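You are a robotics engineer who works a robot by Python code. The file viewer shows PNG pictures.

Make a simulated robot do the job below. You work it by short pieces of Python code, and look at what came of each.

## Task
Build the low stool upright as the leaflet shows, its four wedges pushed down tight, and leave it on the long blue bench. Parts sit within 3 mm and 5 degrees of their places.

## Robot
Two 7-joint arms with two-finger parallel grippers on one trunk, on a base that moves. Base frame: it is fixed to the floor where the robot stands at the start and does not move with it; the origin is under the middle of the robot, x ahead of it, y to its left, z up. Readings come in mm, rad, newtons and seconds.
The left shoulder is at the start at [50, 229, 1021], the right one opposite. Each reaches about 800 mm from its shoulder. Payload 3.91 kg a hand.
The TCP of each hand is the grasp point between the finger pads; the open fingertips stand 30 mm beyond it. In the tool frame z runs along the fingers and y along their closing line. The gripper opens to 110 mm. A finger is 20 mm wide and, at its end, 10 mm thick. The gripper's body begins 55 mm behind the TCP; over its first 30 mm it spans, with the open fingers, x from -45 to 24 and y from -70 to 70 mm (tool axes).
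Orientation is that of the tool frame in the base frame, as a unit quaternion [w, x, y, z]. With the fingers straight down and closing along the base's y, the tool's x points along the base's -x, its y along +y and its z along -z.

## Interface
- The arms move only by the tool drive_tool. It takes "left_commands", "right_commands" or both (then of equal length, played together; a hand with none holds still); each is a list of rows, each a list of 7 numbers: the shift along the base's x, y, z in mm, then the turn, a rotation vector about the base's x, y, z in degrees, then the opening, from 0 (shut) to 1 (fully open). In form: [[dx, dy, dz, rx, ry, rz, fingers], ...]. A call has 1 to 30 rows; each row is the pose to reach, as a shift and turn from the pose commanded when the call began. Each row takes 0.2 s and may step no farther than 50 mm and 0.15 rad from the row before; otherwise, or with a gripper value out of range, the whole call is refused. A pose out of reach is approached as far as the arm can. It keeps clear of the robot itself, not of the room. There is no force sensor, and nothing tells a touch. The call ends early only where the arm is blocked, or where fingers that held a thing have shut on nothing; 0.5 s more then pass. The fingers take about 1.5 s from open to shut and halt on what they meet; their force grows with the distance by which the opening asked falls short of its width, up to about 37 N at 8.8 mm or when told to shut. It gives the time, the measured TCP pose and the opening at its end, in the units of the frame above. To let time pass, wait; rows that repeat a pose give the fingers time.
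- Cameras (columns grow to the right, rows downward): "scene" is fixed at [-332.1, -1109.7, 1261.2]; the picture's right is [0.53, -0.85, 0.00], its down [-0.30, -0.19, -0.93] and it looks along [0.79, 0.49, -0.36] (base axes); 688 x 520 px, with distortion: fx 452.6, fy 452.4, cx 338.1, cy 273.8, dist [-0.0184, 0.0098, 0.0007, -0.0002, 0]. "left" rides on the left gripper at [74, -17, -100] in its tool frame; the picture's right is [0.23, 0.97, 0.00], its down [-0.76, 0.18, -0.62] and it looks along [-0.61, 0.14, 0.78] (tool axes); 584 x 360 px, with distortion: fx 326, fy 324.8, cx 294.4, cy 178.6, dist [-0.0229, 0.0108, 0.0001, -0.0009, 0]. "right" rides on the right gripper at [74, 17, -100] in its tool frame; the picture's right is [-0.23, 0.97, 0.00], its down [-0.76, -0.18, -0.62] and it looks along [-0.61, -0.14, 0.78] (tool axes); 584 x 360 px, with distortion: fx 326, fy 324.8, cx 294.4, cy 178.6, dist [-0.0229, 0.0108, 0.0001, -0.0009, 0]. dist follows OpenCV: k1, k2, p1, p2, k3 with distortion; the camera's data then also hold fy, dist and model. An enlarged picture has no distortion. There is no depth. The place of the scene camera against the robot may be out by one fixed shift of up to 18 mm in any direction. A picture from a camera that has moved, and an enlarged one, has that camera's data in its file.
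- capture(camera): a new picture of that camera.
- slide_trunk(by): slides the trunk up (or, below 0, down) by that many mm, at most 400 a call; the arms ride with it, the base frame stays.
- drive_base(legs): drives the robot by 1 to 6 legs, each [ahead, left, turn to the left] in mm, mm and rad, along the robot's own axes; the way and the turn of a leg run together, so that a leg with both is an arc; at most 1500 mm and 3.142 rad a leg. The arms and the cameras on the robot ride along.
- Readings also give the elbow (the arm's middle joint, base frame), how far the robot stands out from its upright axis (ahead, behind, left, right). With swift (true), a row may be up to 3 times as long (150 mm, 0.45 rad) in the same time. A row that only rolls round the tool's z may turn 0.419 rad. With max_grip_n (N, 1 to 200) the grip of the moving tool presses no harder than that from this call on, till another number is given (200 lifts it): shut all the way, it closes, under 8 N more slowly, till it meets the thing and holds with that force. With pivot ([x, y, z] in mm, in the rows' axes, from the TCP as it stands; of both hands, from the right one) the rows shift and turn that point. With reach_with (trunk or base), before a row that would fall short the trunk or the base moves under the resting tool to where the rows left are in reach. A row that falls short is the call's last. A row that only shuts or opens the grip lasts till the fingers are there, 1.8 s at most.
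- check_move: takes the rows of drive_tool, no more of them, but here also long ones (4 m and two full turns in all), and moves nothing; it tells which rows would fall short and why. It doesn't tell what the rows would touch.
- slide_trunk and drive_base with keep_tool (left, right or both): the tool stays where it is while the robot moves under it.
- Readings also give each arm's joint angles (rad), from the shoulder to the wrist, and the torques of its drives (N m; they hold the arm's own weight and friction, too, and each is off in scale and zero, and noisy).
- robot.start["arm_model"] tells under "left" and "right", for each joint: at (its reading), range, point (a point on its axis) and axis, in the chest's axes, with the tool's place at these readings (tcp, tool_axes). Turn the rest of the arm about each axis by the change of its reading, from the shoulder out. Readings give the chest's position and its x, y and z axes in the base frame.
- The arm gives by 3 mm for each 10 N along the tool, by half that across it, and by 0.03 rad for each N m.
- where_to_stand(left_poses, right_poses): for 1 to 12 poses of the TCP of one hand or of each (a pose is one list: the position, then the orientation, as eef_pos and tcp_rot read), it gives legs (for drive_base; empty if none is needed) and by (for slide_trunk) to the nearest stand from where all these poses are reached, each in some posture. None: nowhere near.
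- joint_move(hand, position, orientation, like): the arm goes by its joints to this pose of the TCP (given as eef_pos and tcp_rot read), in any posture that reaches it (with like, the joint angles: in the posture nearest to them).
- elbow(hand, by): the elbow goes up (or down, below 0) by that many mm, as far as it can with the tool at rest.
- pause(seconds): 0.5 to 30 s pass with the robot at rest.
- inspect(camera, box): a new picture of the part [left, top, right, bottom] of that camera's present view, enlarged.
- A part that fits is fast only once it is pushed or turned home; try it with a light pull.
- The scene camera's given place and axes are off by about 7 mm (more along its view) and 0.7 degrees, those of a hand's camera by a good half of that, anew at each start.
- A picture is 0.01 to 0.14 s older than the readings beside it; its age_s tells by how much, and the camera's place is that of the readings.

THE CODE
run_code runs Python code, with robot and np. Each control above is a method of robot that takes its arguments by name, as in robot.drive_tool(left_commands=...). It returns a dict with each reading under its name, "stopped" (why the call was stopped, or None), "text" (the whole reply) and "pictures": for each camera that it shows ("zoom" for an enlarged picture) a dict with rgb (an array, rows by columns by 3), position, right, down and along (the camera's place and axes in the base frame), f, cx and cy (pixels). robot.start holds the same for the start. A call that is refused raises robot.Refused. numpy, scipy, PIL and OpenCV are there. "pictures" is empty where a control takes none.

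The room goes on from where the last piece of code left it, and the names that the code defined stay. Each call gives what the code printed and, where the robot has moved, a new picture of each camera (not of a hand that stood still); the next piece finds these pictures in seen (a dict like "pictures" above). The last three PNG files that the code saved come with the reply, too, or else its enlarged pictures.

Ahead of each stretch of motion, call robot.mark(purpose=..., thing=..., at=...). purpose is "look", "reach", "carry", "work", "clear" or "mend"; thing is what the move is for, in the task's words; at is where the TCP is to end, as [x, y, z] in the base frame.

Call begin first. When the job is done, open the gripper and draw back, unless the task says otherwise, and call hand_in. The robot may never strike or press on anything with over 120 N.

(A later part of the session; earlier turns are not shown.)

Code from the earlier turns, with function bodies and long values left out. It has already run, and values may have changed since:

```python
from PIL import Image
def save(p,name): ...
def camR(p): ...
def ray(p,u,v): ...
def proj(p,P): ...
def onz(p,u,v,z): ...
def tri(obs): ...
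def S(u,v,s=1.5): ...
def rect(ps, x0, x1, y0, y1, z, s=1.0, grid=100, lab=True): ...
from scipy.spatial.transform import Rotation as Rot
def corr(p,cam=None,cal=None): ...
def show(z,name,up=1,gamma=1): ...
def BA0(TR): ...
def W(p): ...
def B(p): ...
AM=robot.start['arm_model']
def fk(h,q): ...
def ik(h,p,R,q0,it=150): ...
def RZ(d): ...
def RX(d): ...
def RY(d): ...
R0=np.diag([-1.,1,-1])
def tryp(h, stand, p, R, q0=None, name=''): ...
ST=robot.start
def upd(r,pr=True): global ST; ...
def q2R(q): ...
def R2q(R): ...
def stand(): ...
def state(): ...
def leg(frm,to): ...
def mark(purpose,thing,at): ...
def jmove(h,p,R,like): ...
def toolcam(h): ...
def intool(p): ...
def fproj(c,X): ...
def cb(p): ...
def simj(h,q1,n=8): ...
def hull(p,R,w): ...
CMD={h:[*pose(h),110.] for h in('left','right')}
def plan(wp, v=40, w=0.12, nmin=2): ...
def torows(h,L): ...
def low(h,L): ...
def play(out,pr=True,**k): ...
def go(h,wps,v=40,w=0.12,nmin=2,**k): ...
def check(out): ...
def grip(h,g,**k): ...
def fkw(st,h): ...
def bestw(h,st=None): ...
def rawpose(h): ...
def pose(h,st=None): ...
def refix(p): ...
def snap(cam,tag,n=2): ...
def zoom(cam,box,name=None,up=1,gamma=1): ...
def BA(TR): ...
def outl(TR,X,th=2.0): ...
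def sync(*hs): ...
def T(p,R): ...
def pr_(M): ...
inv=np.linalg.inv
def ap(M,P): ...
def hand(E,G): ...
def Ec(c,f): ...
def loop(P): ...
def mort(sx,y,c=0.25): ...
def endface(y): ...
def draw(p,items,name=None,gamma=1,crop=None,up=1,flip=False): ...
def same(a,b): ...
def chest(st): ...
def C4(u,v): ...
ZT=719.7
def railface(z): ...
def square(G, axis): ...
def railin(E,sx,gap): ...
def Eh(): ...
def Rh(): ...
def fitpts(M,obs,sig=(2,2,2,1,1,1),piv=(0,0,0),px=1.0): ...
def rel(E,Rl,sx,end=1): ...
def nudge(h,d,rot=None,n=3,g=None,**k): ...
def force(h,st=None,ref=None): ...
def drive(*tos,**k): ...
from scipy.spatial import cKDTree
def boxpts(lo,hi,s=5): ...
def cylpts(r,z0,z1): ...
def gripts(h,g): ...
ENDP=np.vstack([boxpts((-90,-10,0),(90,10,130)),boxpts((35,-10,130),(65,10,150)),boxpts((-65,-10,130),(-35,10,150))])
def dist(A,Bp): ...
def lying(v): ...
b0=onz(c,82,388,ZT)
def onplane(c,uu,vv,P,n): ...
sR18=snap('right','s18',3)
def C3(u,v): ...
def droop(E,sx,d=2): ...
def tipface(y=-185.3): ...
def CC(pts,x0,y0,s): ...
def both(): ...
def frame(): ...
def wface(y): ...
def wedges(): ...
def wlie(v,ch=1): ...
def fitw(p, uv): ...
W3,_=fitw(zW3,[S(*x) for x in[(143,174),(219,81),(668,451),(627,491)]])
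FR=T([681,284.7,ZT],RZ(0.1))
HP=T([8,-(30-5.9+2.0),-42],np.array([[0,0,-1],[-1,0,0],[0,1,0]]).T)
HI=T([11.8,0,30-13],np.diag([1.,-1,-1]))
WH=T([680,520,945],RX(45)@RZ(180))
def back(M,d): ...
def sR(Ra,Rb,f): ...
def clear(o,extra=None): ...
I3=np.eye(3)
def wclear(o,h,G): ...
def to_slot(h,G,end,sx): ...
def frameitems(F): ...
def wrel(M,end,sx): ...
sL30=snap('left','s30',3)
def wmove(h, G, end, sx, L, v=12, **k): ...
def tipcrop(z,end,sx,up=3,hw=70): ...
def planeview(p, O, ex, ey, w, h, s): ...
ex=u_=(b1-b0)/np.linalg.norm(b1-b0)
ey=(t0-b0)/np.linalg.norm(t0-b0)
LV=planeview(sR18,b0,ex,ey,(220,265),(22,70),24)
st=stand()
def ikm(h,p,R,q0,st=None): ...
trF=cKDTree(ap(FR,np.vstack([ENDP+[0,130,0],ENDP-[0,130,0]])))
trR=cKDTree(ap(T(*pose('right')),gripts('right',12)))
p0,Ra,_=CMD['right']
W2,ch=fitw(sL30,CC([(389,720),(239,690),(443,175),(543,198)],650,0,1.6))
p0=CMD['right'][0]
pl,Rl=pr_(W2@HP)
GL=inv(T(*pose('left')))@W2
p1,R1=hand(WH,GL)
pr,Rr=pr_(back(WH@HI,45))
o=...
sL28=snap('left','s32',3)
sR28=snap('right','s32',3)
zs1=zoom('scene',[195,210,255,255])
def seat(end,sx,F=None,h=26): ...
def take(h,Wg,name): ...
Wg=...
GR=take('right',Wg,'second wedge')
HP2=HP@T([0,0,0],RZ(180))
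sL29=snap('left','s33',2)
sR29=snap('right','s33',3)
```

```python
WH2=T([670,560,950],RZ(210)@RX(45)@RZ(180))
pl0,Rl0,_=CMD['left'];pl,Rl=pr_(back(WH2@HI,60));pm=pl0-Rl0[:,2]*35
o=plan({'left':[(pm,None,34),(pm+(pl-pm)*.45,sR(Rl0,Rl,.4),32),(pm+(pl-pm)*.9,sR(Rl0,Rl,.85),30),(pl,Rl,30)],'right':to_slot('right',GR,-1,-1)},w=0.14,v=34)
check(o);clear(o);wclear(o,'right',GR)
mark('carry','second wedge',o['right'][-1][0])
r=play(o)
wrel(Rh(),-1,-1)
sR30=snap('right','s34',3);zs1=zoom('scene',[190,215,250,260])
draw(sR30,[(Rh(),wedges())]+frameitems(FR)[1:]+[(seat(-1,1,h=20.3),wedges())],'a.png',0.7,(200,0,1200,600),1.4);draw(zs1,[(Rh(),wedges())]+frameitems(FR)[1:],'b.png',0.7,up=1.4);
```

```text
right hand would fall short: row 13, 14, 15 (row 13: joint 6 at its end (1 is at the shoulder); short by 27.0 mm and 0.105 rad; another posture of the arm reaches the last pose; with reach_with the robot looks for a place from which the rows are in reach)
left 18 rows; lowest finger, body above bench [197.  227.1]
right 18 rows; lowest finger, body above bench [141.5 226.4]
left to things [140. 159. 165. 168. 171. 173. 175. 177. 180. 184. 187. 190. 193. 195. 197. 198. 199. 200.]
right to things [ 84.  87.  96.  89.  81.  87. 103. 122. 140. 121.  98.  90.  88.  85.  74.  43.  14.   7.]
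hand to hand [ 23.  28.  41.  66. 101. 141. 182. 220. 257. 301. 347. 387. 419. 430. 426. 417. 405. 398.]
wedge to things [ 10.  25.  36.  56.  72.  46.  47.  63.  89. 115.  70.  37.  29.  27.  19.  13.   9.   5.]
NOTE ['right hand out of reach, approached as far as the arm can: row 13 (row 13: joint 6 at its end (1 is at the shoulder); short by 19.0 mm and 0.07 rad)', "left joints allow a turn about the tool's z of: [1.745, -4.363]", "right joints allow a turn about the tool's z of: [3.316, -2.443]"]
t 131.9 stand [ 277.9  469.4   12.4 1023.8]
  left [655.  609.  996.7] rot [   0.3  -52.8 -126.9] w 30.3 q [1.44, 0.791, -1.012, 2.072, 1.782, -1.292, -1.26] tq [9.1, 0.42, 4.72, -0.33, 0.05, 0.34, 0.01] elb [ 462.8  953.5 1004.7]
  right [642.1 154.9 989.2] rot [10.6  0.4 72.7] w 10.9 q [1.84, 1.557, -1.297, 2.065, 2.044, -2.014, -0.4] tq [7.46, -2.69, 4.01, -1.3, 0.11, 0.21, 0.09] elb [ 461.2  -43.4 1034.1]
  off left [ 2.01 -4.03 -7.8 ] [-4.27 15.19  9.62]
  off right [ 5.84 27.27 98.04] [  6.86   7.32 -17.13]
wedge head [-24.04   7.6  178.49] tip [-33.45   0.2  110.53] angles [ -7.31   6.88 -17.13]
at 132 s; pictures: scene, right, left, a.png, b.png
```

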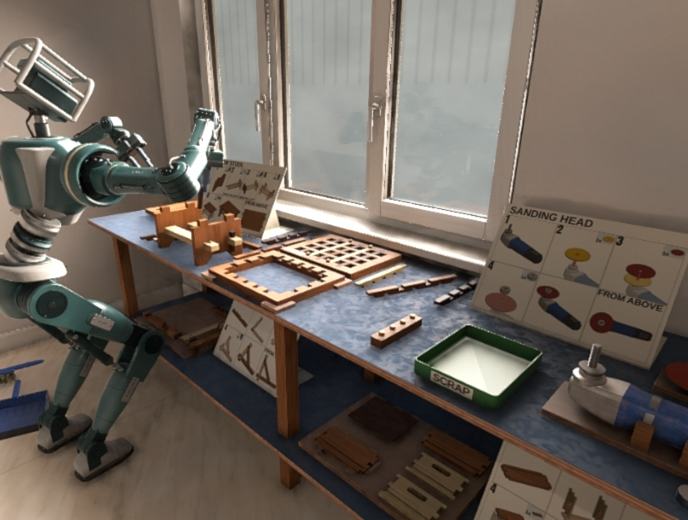

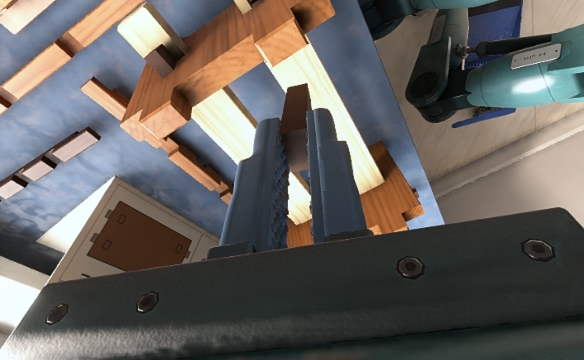

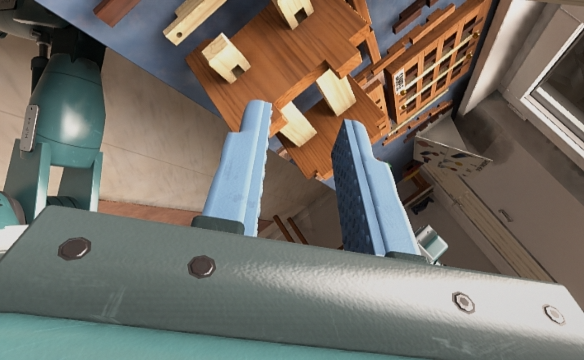

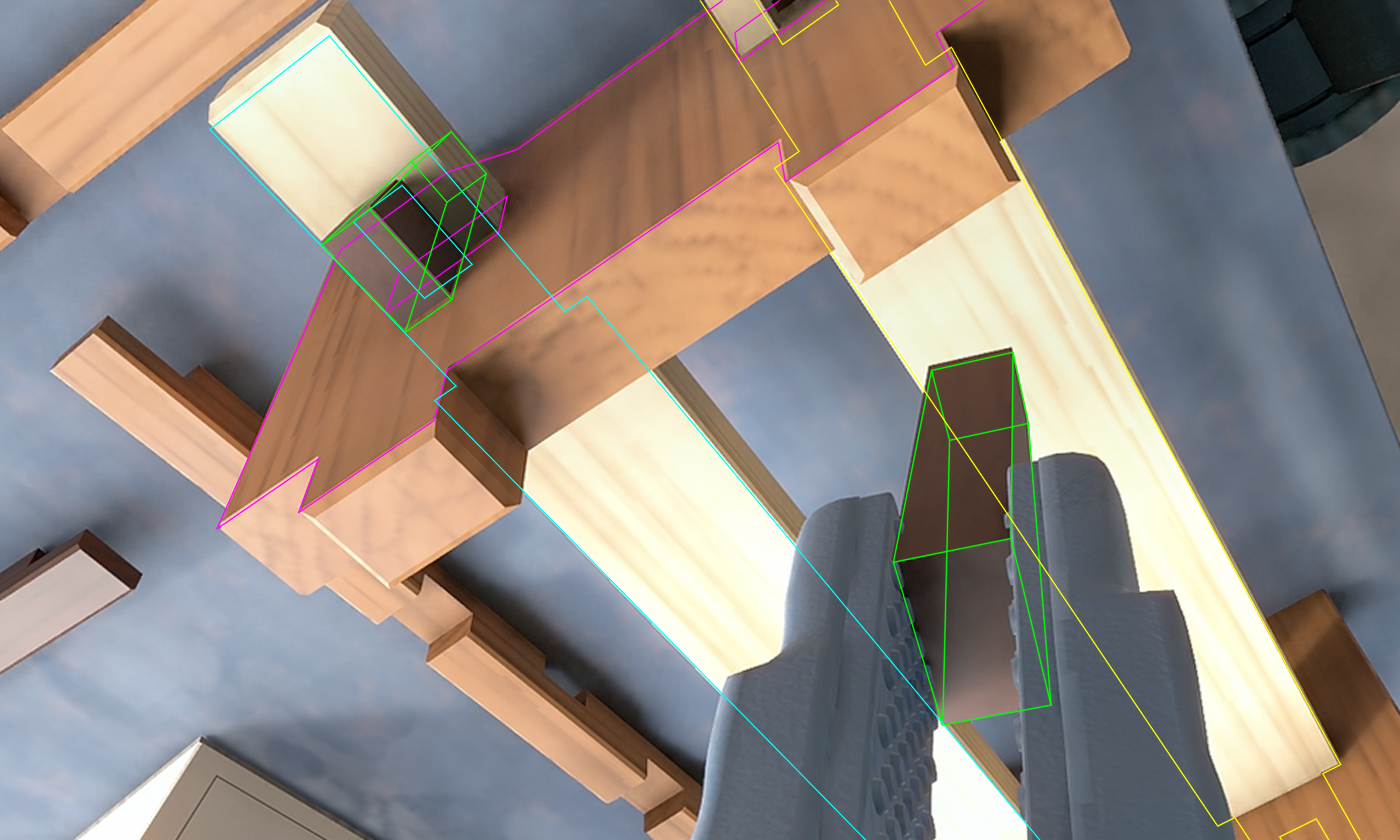

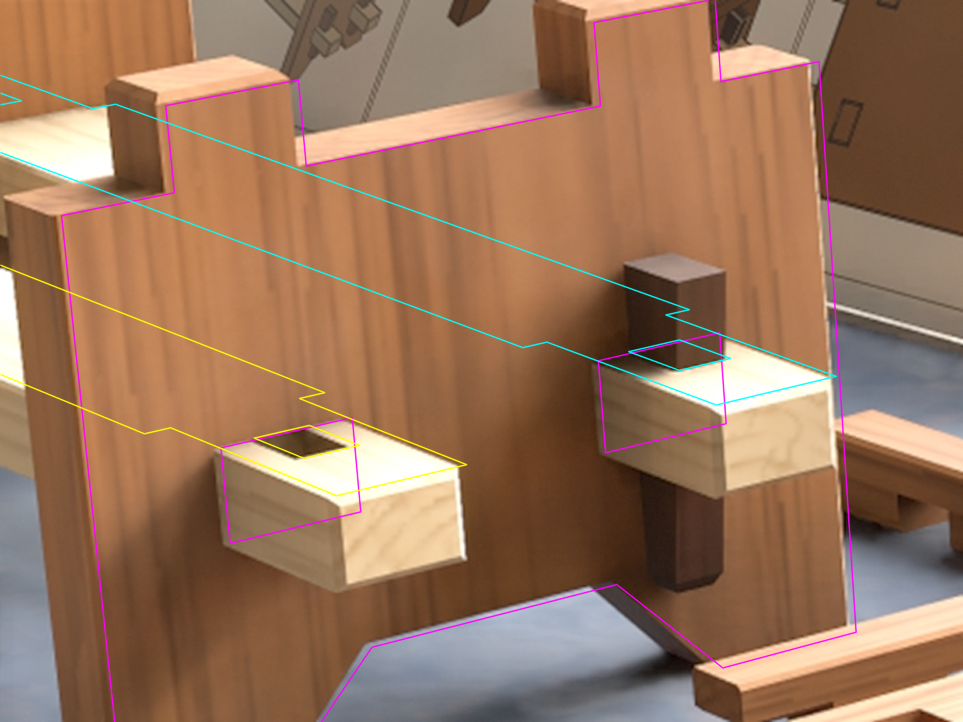

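```python
print(o['right'][12][0],pose('right')[0],o['left'][12][0],pose('left')[0])
sL35=snap('left','s35',3);zW4=zoom('left',[380,20,480,90],'c.png',1.6,0.6)
def check(out):
    o={h:[L[i] for i in np.unique(np.linspace(0,len(L)-1,min(30,len(L))).round().astype(int))] for h,L in out.items()}
    r=robot.check_move(**{h+'_commands':torows(h,o[h]) for h in o});print(r['text'])
    for h in out: print(h,len(out[h]),'rows; lowest finger, body above bench',low(h,out[h]).min(0))
    return 'every row is in reach' in r['text']
def play(out,pr=True,**k):
    hs=list(out);n=len(out[hs[0]]);nc=int(np.ceil(n/30));st=int(np.ceil(n/nc));bad=False
    for i in range(0,n,st):
        r=upd(robot.drive_tool(**{h+'_commands':torows(h,out[h][i:i+st]) for h in hs},**k),False)
        for h in hs: CMD[h]=list(out[h][i:i+st][-1])
        ex=[l for l in r['text'].split('\n') if not l.startswith(('time','left_','right_','trunk tr','robot x','stands out','chest ','left joints allow','right joints allow'))]
        if ex: print('NOTE',ex)
        bad=r.get('stopped') or 'out of reach' in r['text']
        if bad:
            for h in hs: CMD[h][:2]=pose(h)
            break
    if pr or bad: state()
    for h in hs: 
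        with np.printoptions(precision=2): print('  off',h,pose(h)[0]-CMD[h][0],np.degrees(Rot.from_matrix(pose(h)[1]@CMD[h][1].T).as_rotvec()))
    if bad: raise RuntimeError('stopped')
    return r
CMD['left']=list(o['left'][12]);sync('right')
p,R=hand(seat(-1,-1,h=79)@T([5,0,0],I3),GR)
o=plan({'left':[(pl,Rl,30)],'right':[([640,120,965],sR(CMD['right'][1],R,.45),0),([638,103,925],R,0)]},v=25,w=0.1)
ok=check(o);wclear(o,'right',GR)
```

```text
[637.8 134.9 988.2] [642.1 154.9 989.2] [656.4 609.5 996.2] [655.  609.  996.7]
Traceback (most recent call last):
  File "code81", line 27, in <module>
    o=plan({'left':[(pl,Rl,30)],'right':[([640,120,965],sR(CMD['right'][1],R,.45),0),([638,103,925],R,0)]},v=25,w=0.1)
  File "code24", line 20, in plan
    P=PchipInterpolator(T,np.array([x[0] for x in full[h]]))(ts);Rs=Slerp(T,Rot.from_matrix([x[1] for x in full[h]]))(ts).as_matrix();G=np.interp(ts,T,[x[2] for x in full[h]])
      ~~~~~~~~~~~~~~~~~^^^^^^^^^^^^^^^^^^^^^^^^^^^^^^^^^^^^^
ValueError: The length of `y` along `axis`=0 doesn't match the length of `x`
at 132 s; pictures: c.png
```

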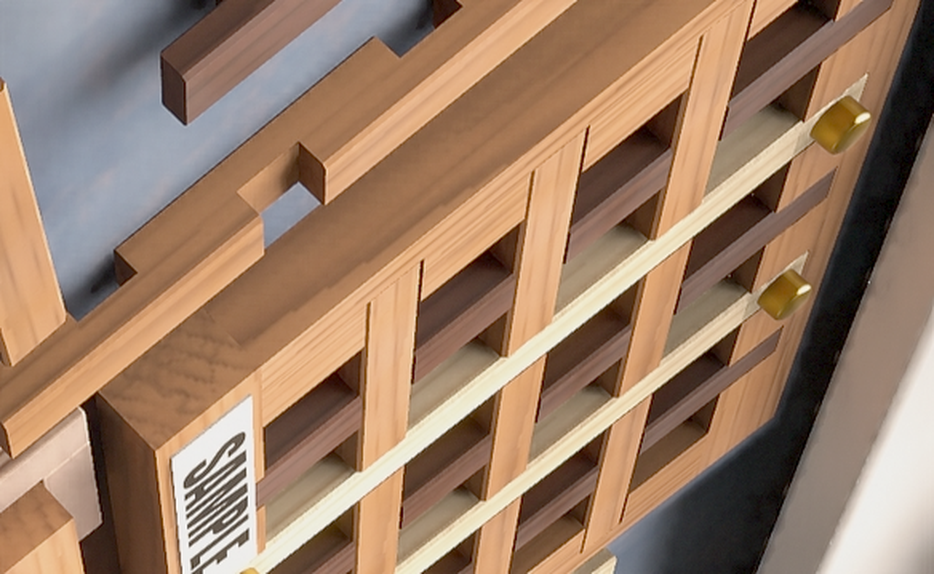

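```python
zW4=zoom('left',[405,0,503,60],'c.png',1.8,0.55)
o=plan({'left':[((CMD['left'][0]+pl)/2,sR(CMD['left'][1],Rl,.5),30),(pl,Rl,30)],'right':[([640,122,962],sR(CMD['right'][1],R,.45),0),([638,113,925],R,0)]},v=25,w=0.1)
ok=check(o);wclear(o,'right',GR)
if ok: r=play(o)
```

```text
every row is in reach
left 6 rows; lowest finger, body above bench [236.8 268.4]
right 6 rows; lowest finger, body above bench [175.3 260.3]
wedge to things [26. 16.  5. 13. 18. 20.]
t 133.5 stand [ 277.9  469.4   12.4 1024.8]
  left [ 653.1  611.5 1003.7] rot [  15.6  -58.4 -139.5] w 30.3 q [1.412, 0.829, -0.974, 2.147, 1.696, -1.239, -1.499] tq [8.72, 0.68, 4.74, -0.79, -0.1, 0.39, 0.1] elb [ 450.5  957.8 1000.8]
  right [635.7 112.  925.5] rot [-0.3  0.1 90.5] w 10.9 q [1.587, 1.763, -1.246, 2.217, 1.773, -1.843, -0.887] tq [4.83, -0.29, 4.2, -1.44, 0.08, 0.21, 0.01] elb [ 403.1  -58.1 1031.9]
  off left [ 0.08 -1.57 -0.78] [-0.41 -0.07  0.36]
  off right [-2.33 -1.05  0.46] [-0.15 -0.17  0.4 ]
at 133 s; pictures: scene, right, left, c.png
```

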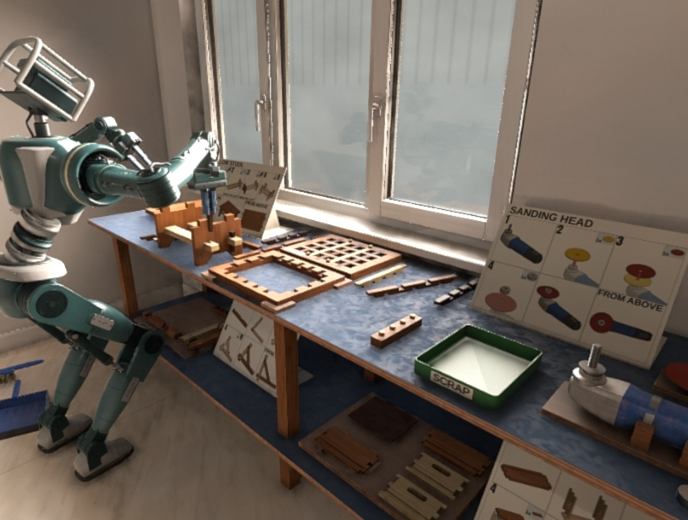

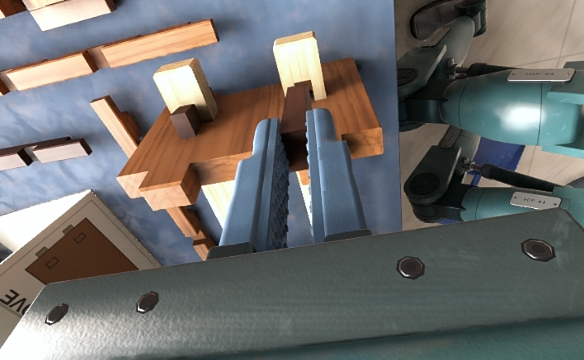

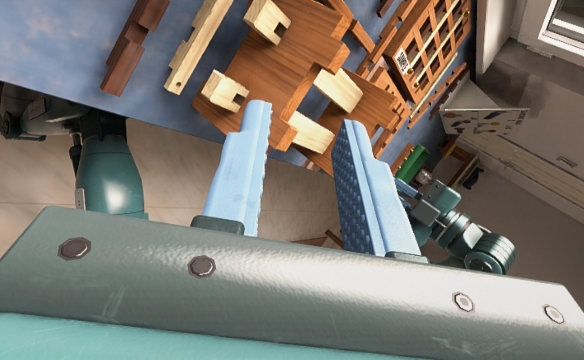

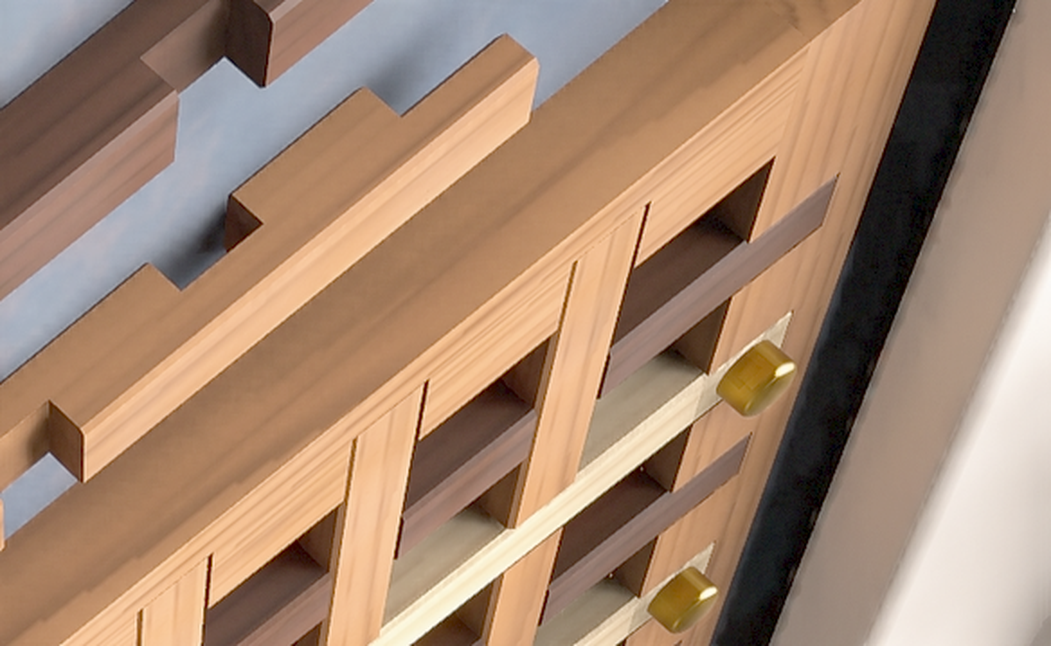

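```python
CMD['right'][0]=CMD['right'][0]+[-1.8,-0.8,0.3];CMD['right'][1]=Rot.from_rotvec(np.radians([-.1,-.1,.3])).as_matrix()@CMD['right'][1]
p,R=hand(seat(-1,-1,h=78)@T([4,0,0],I3),GR)
r=go('right',[(p,R,0)],v=20,pr=False);wrel(Rh(),-1,-1)
sR30=snap('right','s36',3)
draw(sR30,[(Rh(),wedges())]+frameitems(FR)[1:]+[(seat(-1,1,h=20.3),wedges())],'a.png',0.7,(200,0,1200,600),1.4)
zW4=zoom('left',[385,0,483,60],'c.png',1.8,0.55)
```

```text
off right [-1.03 -0.94  2.16] [-0.13  0.09 -0.17]
wedge head [ 4.98 -1.02 80.14] tip [ 5.13 -1.13 11.14] angles [-0.09 -0.13 -0.17]
at 135 s; pictures: scene, right, a.png, c.png
```

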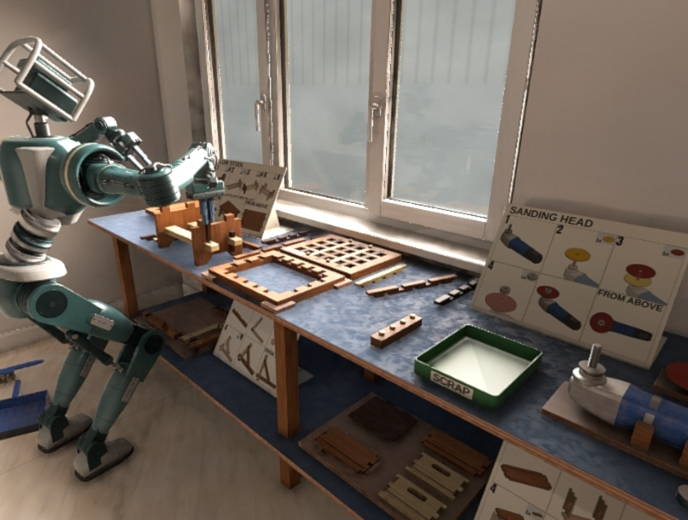

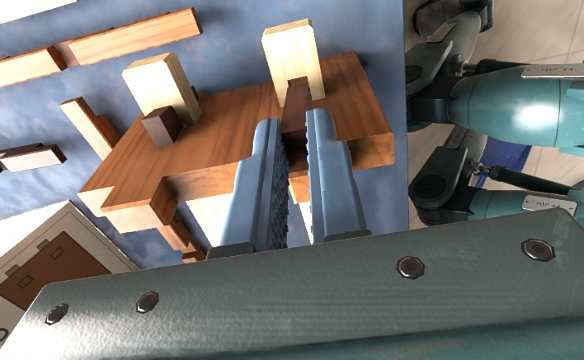

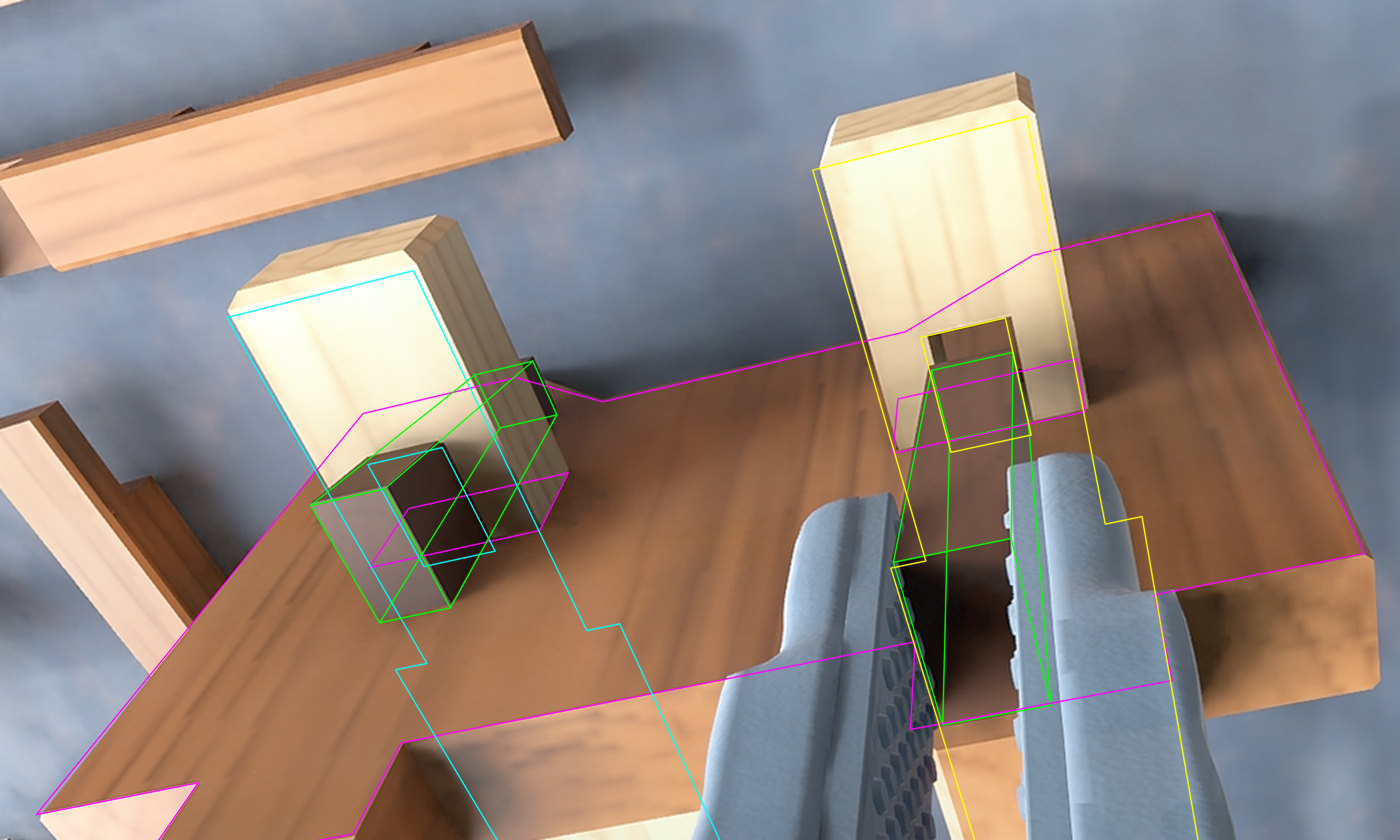

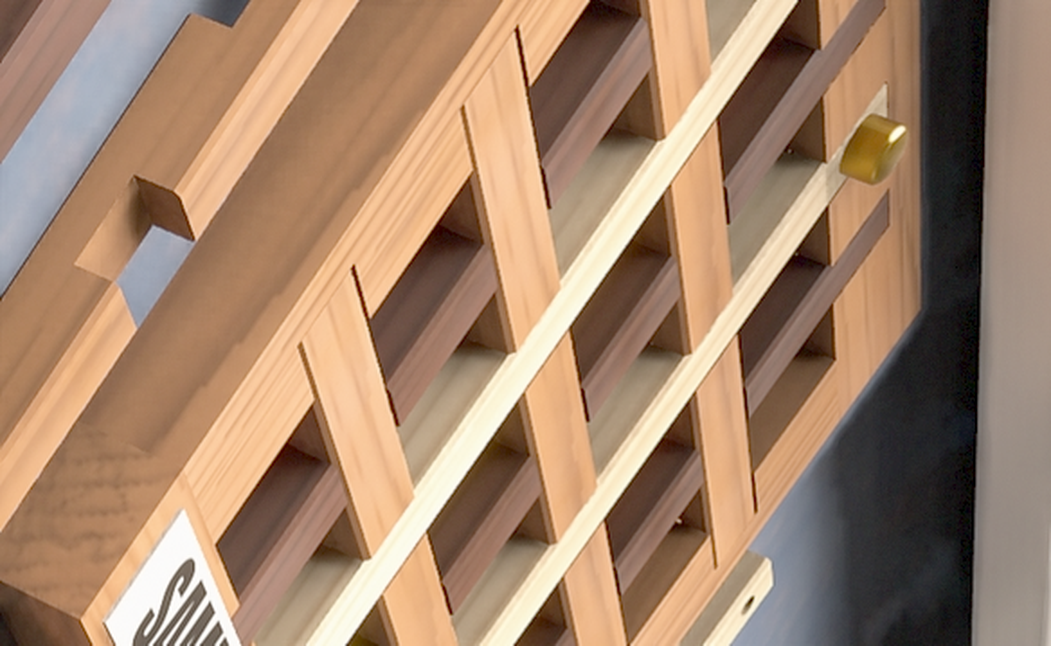

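```python
mark('work','second wedge',hand(seat(-1,-1,h=24),GR)[0])
r=wmove('right',GR,-1,-1,[(2.6,-0.7,73),(1.5,-0.7,58),(0.7,-0.7,29.5)]);ref=ST
wrel(Rh(),-1,-1)
BX=[190,215,250,260]
def tipcrop(z,end,sx,h=26,up=3,hw=60,F=None):
    u,v=fproj(cb(z),ap(seat(end,sx,F,h=24),[8,0,-36]))[0].astype(int)
    return draw(z,[(seat(end,sx,F,h=h),wedges())],None,0.55,(max(0,u-hw),max(0,v-140),u+hw,v+140),up)
def wh(h,G,end,sx): return (inv(seat(end,sx,h=0))@T(*pose(h))@G)[2,3]
ims=[tipcrop(zoom('scene',BX),-1,-1)]
r=nudge('right',[0,0,22.6-wh('right',GR,-1,-1)],pr=False);wrel(Rh(),-1,-1);print(force('right',ref=ref))
ims.append(tipcrop(zoom('scene',BX),-1,-1))
Image.fromarray(np.hstack(ims)).save('a.png')
```

```text
off right [-2.14 -0.12  0.96] [-0.12  0.04 -0.02]
wedge head [-0.23 -1.76 28.29] tip [ -0.08  -1.8  -40.71] angles [-0.04 -0.12 -0.02]
  off right [-1.86 -0.08  2.5 ] [ 0.05  0.07 -0.14]
wedge head [-0.32 -1.46 24.18] tip [ -0.38  -1.55 -44.82] angles [-0.07  0.05 -0.14]
[-0.6  0.1 -5.9]
at 138 s; pictures: scene, right, a.png
```

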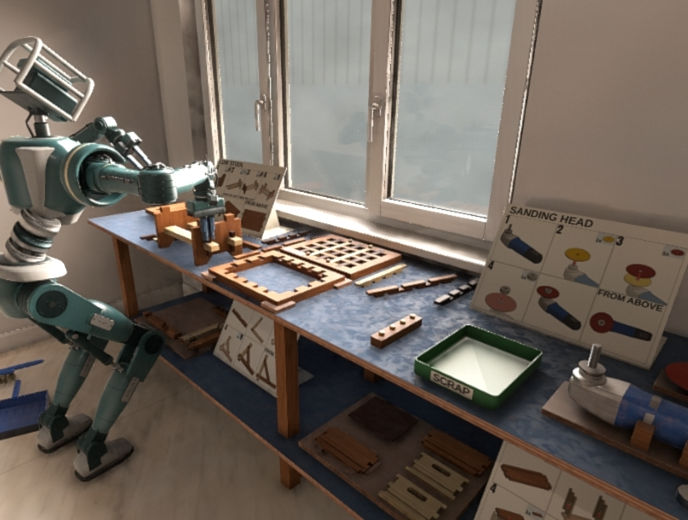

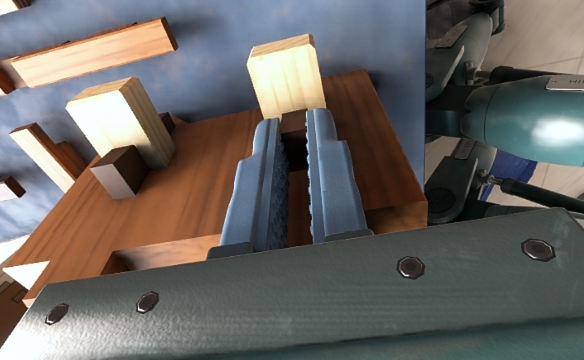

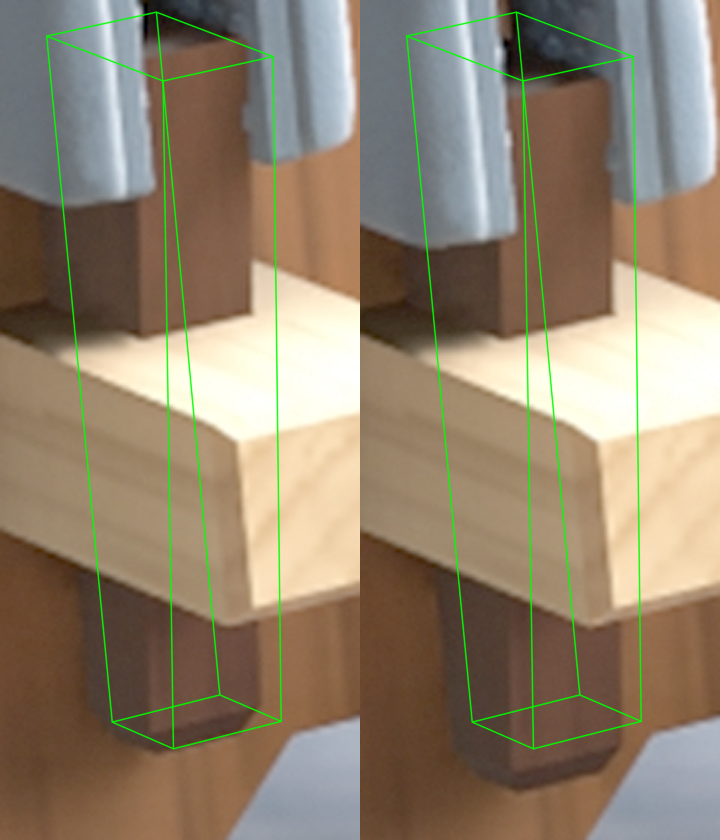

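```python
r=nudge('right',[0.3,0,-2.2],pr=False);wrel(Rh(),-1,-1);print(force('right',ref=ref))
ims=[tipcrop(zoom('scene',BX),-1,-1)]
up=pose('right')[0][2]-CMD['right'][0][2]-0.96+2.6
r=nudge('right',[0,0,up],pr=False);wrel(Rh(),-1,-1);print(force('right',ref=ref))
ims.append(tipcrop(zoom('scene',BX),-1,-1))
Image.fromarray(np.hstack(ims)).save('a.png')
```

```text
off right [-1.96 -0.39  3.97] [ 0.16  0.18 -0.09]
wedge head [-0.04 -1.31 23.47] tip [ -0.24  -1.53 -45.53] angles [-0.18  0.16 -0.09]
[ 0.3 -1.1 -6.9]
  off right [-1.67 -0.19  0.17] [-0.02  0.11 -0.13]
wedge head [-0.19 -0.99 25.24] tip [ -0.16  -1.12 -43.76] angles [-0.11 -0.02 -0.13]
[-0.5 -0.2  5.4]
at 140 s; pictures: scene, a.png
```

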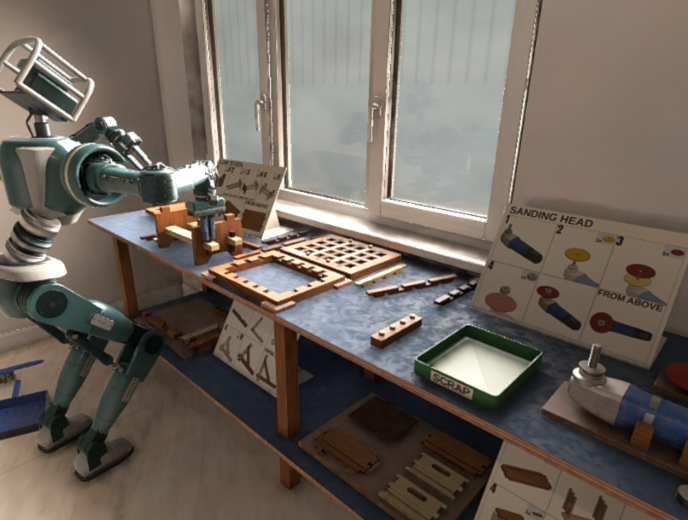

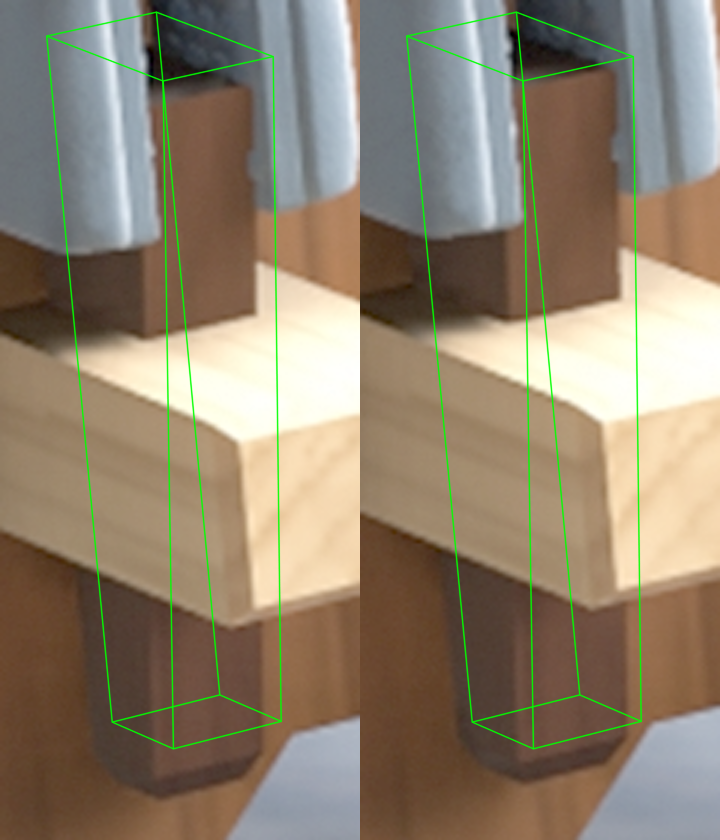

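```python
mark('clear','second wedge',CMD['right'][0]+[0,-10,90])
p0,Ra,_=CMD['right'];p0=p0+[0,0,-2.6]
r=play({'right':[(p0,Ra,0),(p0,Ra,18),(p0,Ra,28)]},pr=False)
CMD['right'][0]=CMD['right'][0]+[-1.4,-0.3,1.0];p0=CMD['right'][0]
pr,Rr=pr_(back(W3@HP2,55))
o=plan({'right':[(p0+[3,-8,70],None,32),([665,175,932],sR(Ra,Rr,.2),36),([760,450,930],sR(Ra,Rr,.8),44),([818,575,880],Rr,44),(pr,Rr,44)]},v=42)
ok=check(o);clear(o)
mark('reach','third wedge',(W3@HP2)[:3,3])
if ok: r=play(o)
sR37=snap('right','s37',3)
draw(sR37,[(W3,wedges())],'a.png',0.6,(500,0,1300,600),1.6);show(sR37,'b.png',0.7,0.45)
```

```text
off right [-1.83  0.19  2.  ] [-0.04  0.04 -0.13]
every row is in reach
right 17 rows; lowest finger, body above bench [ 57. 142.]
right to things [  6.  10.  18.  32.  48.  80. 105.  64.  33.  31.  43.  74. 108. 109.  84.  61.  49.]
hand to hand [395. 400. 395. 356. 320. 283. 243. 199. 156. 117.  86.  63.  62.  67.  87. 100. 103.]
t 144.5 stand [ 277.9  469.3   12.4 1022.7]
  left [ 652.9  611.6 1004. ] rot [  15.7  -58.3 -139.5] w 30.3 q [1.419, 0.826, -0.97, 2.143, 1.702, -1.246, -1.497] tq [9.02, 0.82, 4.61, -0.27, -0.08, 0.5, -0.01] elb [450.4 959.  999.7]
  right [834.7 600.2 803. ] rot [ 0.   0.2 64.2] w 44.9 q [1.497, -0.037, -1.529, 0.81, 1.489, -1.555, -0.063] tq [22.56, -1.28, 3.56, 0.1, -0.05, 0.24, 0.04] elb [ 672.4  345.1 1000.5]
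  off right [-0.29 -1.38 -3.68] [-0.09  0.2   0.11]
at 145 s; pictures: scene, right, a.png, b.png
```

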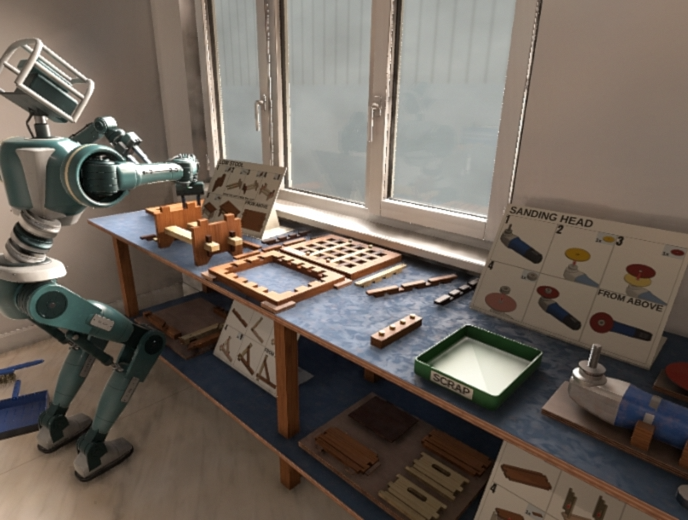

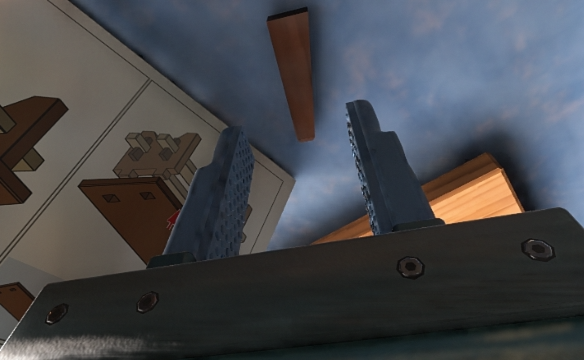

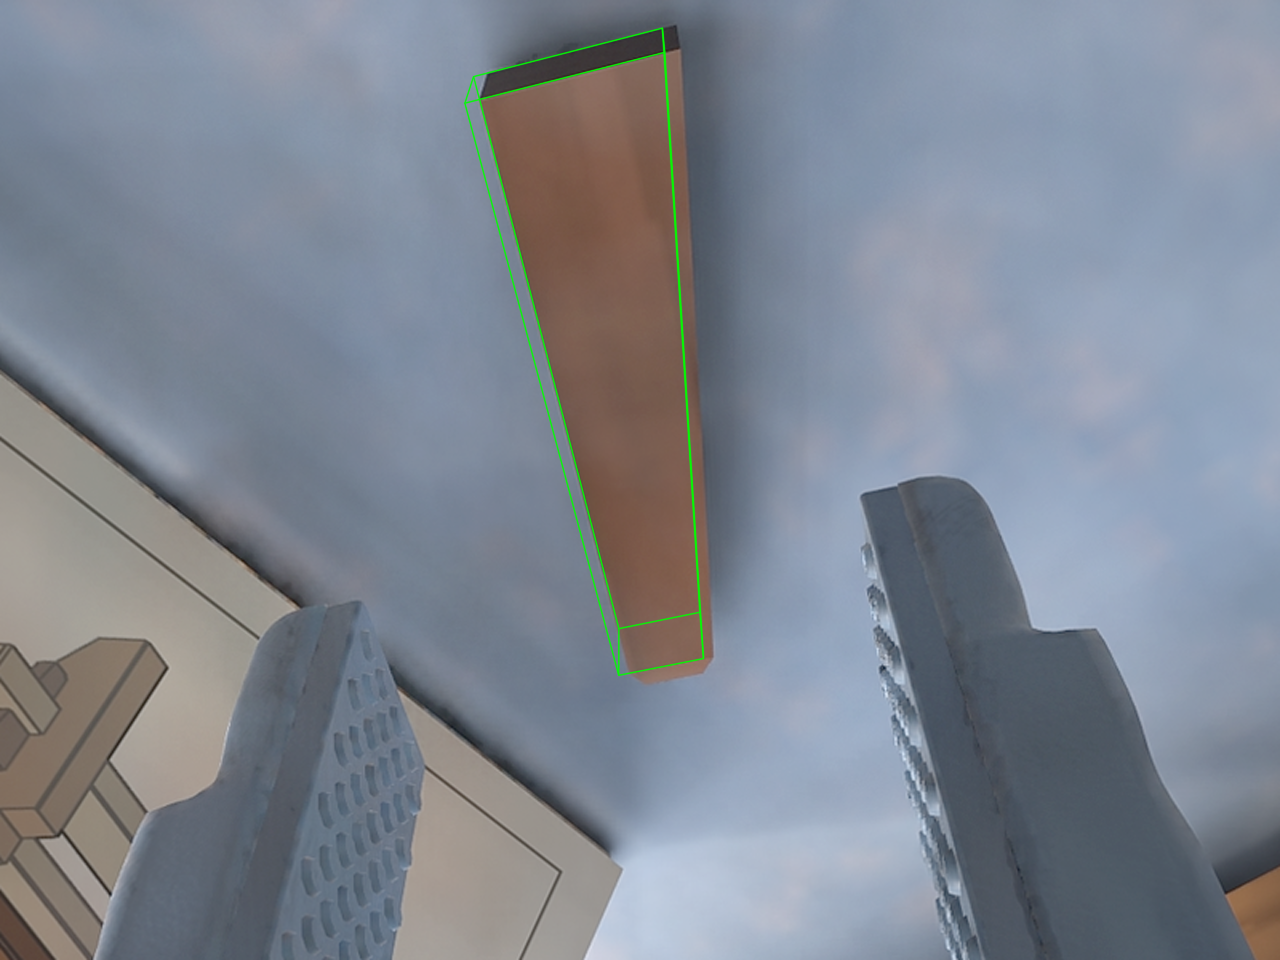

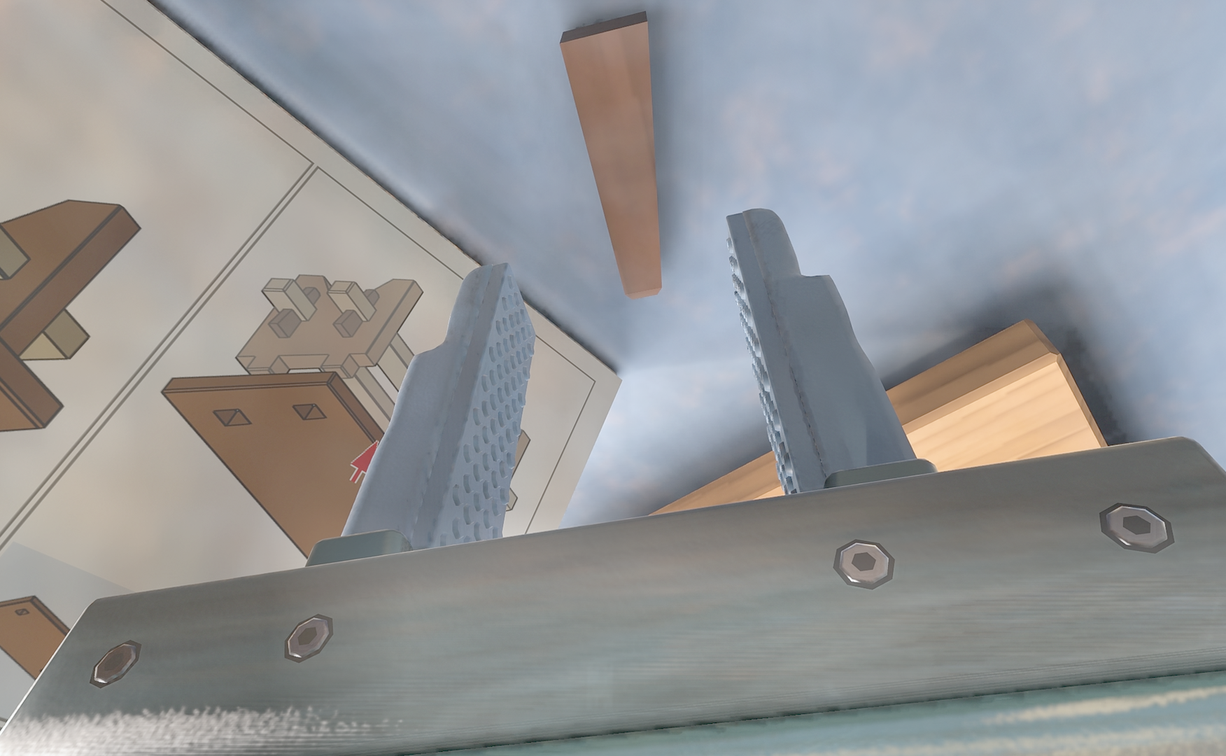

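```python
W3,ch=fitw(sR37,CC([(480,99),(682,50),(714,657),(628,675)],500,0,1.6));assert ch==1
CMD['right'][0]=CMD['right'][0]+[-0.2,-0.9,-2.6]
pr,Rr=pr_(W3@HP2)
r=go('right',[(pr+[0,0,0.4],Rr,32)],v=25,pr=False)
r=grip('right',0);assert 13<ST['right_grip_width']<19
GR=inv(T(*pose('right')))@W3;GR[1,3]=inv(HP2)[1,3]
sR38=snap('right','s38',2)
p1,R1=hand(WH2,GR)
o=plan({'right':[(pr+[-8,-6,70],sR(Rr,R1,.12),0),([765,545,915],sR(Rr,R1,.65),0),(p1,R1,0)]},w=0.135);ok=check(o);clear(o);wclear(o,'right',GR)
show(sR38,'a.png',1,0.4)
```

```text
[(np.float64(0.44), 1, array([822.4, 561.1,  63.8])), (np.float64(4.95), -1, array([804.7, 571.2,  56.4]))]
  off right [-1.73  2.05  2.89] [-0.07  0.07  0.04]
t 146.5 stand [ 277.9  469.4   12.4 1023.3]
  left [ 652.4  611.2 1004.1] rot [  15.5  -58.4 -139.5] w 30.3 q [1.417, 0.827, -0.972, 2.145, 1.702, -1.243, -1.497] tq [9.11, -0.12, 4.28, -0.56, -0.07, 0.4, 0.0] elb [452.2 957.5 999.2]
  right [832.  604.4 755. ] rot [-0.   0.1 63.8] w 14.5 q [1.428, -0.065, -1.588, 0.763, 1.478, -1.464, -0.068] tq [22.62, -1.5, 3.32, -0.15, -0.03, 0.13, 0.04] elb [665.3 354.2 979. ]
  off right [-1.73  2.05  2.89] [-0.07  0.07  0.04]
every row is in reach
right 19 rows; lowest finger, body above bench [ 17.  100.8]
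right to things [ 42.  57.  73.  85.  98. 112. 115. 110. 103.  99.  95.  89.  82.  79.  82.  86.  91.  96.  98.]
hand to hand [106. 110.  93.  77.  66.  62.  62.  65.  67.  70.  73.  77.  80.  83.  86.  88.  83.  81.  80.]
wedge to things [120. 113. 106. 101.  99. 100. 104. 110. 115. 104.  95.  86.  78.  70.  63.  57.  52.  49.  48.]
at 147 s; pictures: scene, right, a.png
```

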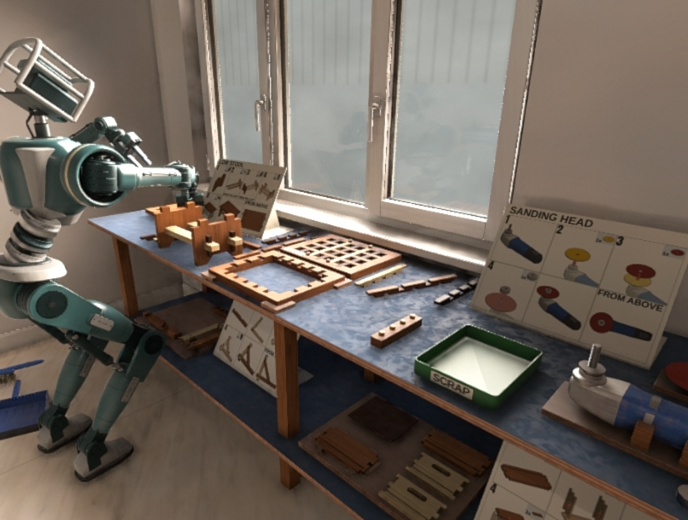

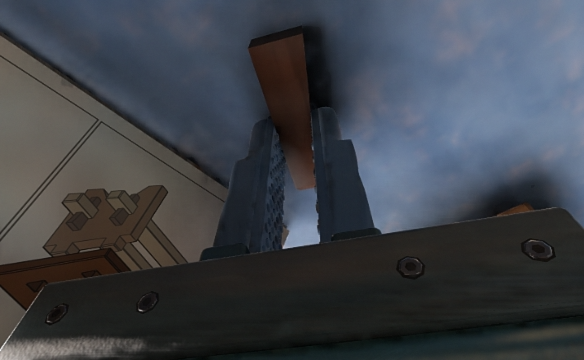

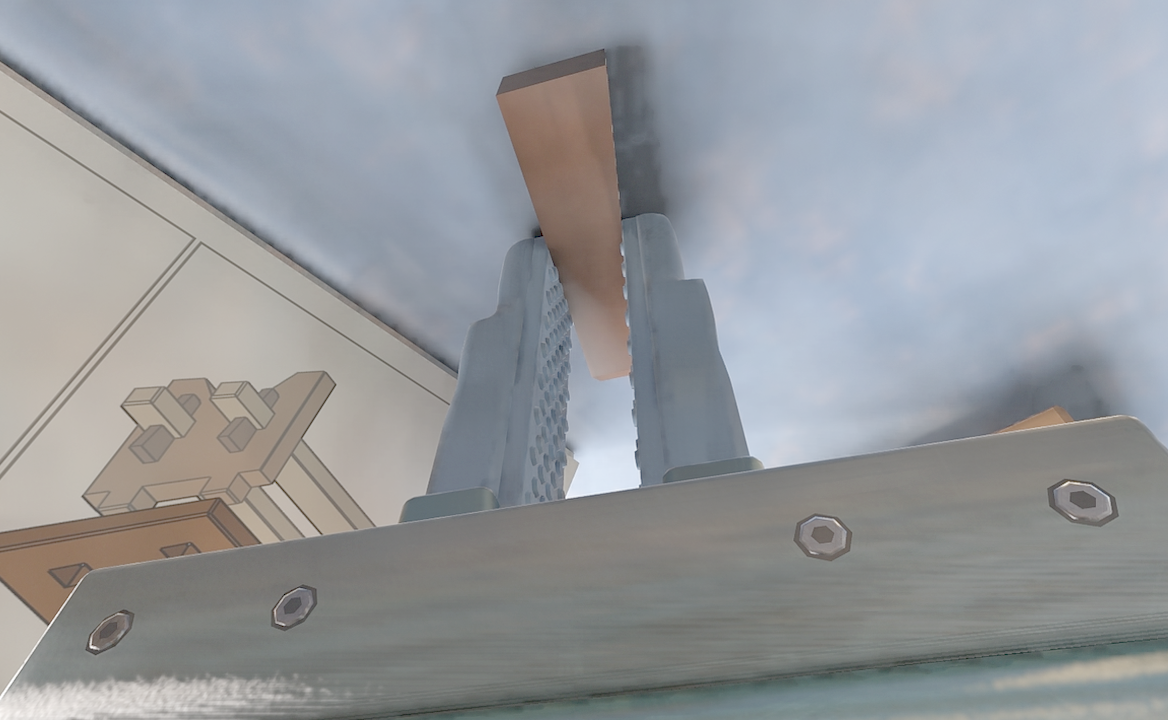

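```python
CMD['right'][0]=CMD['right'][0]+[-0.8,1.3,2.2];pr=CMD['right'][0]
o=plan({'right':[(pr+[-8,-6,70],sR(Rr,R1,.12),0),([765,545,915],sR(Rr,R1,.65),0),(p1,R1,0)]},w=0.135)
mark('carry','third wedge',p1)
r=play(o)
sL39=snap('left','s39',3);sR39=snap('right','s39',3)
draw(sR39,[(Rh(),wedges())],'a.png',0.6,(600,0,1200,650),1.4);draw(sL39,[(Rh(),wedges())],'b.png',0.6,(650,0,1250,500),1.6);
```

```text
t 150.7 stand [ 277.8  469.3   12.4 1024. ]
  left [ 652.1  611.  1004. ] rot [  15.5  -58.3 -139.6] w 30.3 q [1.415, 0.827, -0.972, 2.147, 1.7, -1.243, -1.497] tq [9.17, 0.71, 4.4, -0.29, -0.13, 0.37, 0.05] elb [452.2 957.5 999.2]
  right [702.8 517.2 941.4] rot [ 23.4  40.8 -56.8] w 14.5 q [1.419, 0.667, -1.206, 1.74, 2.073, -1.316, 2.309] tq [19.03, -0.66, 5.53, -0.43, 0.44, 0.64, 0.05] elb [659.1 133.1 992.9]
  off right [ 0.22 -2.45  1.06] [-0.14  0.08  0.03]
at 151 s; pictures: scene, right, a.png, b.png
```

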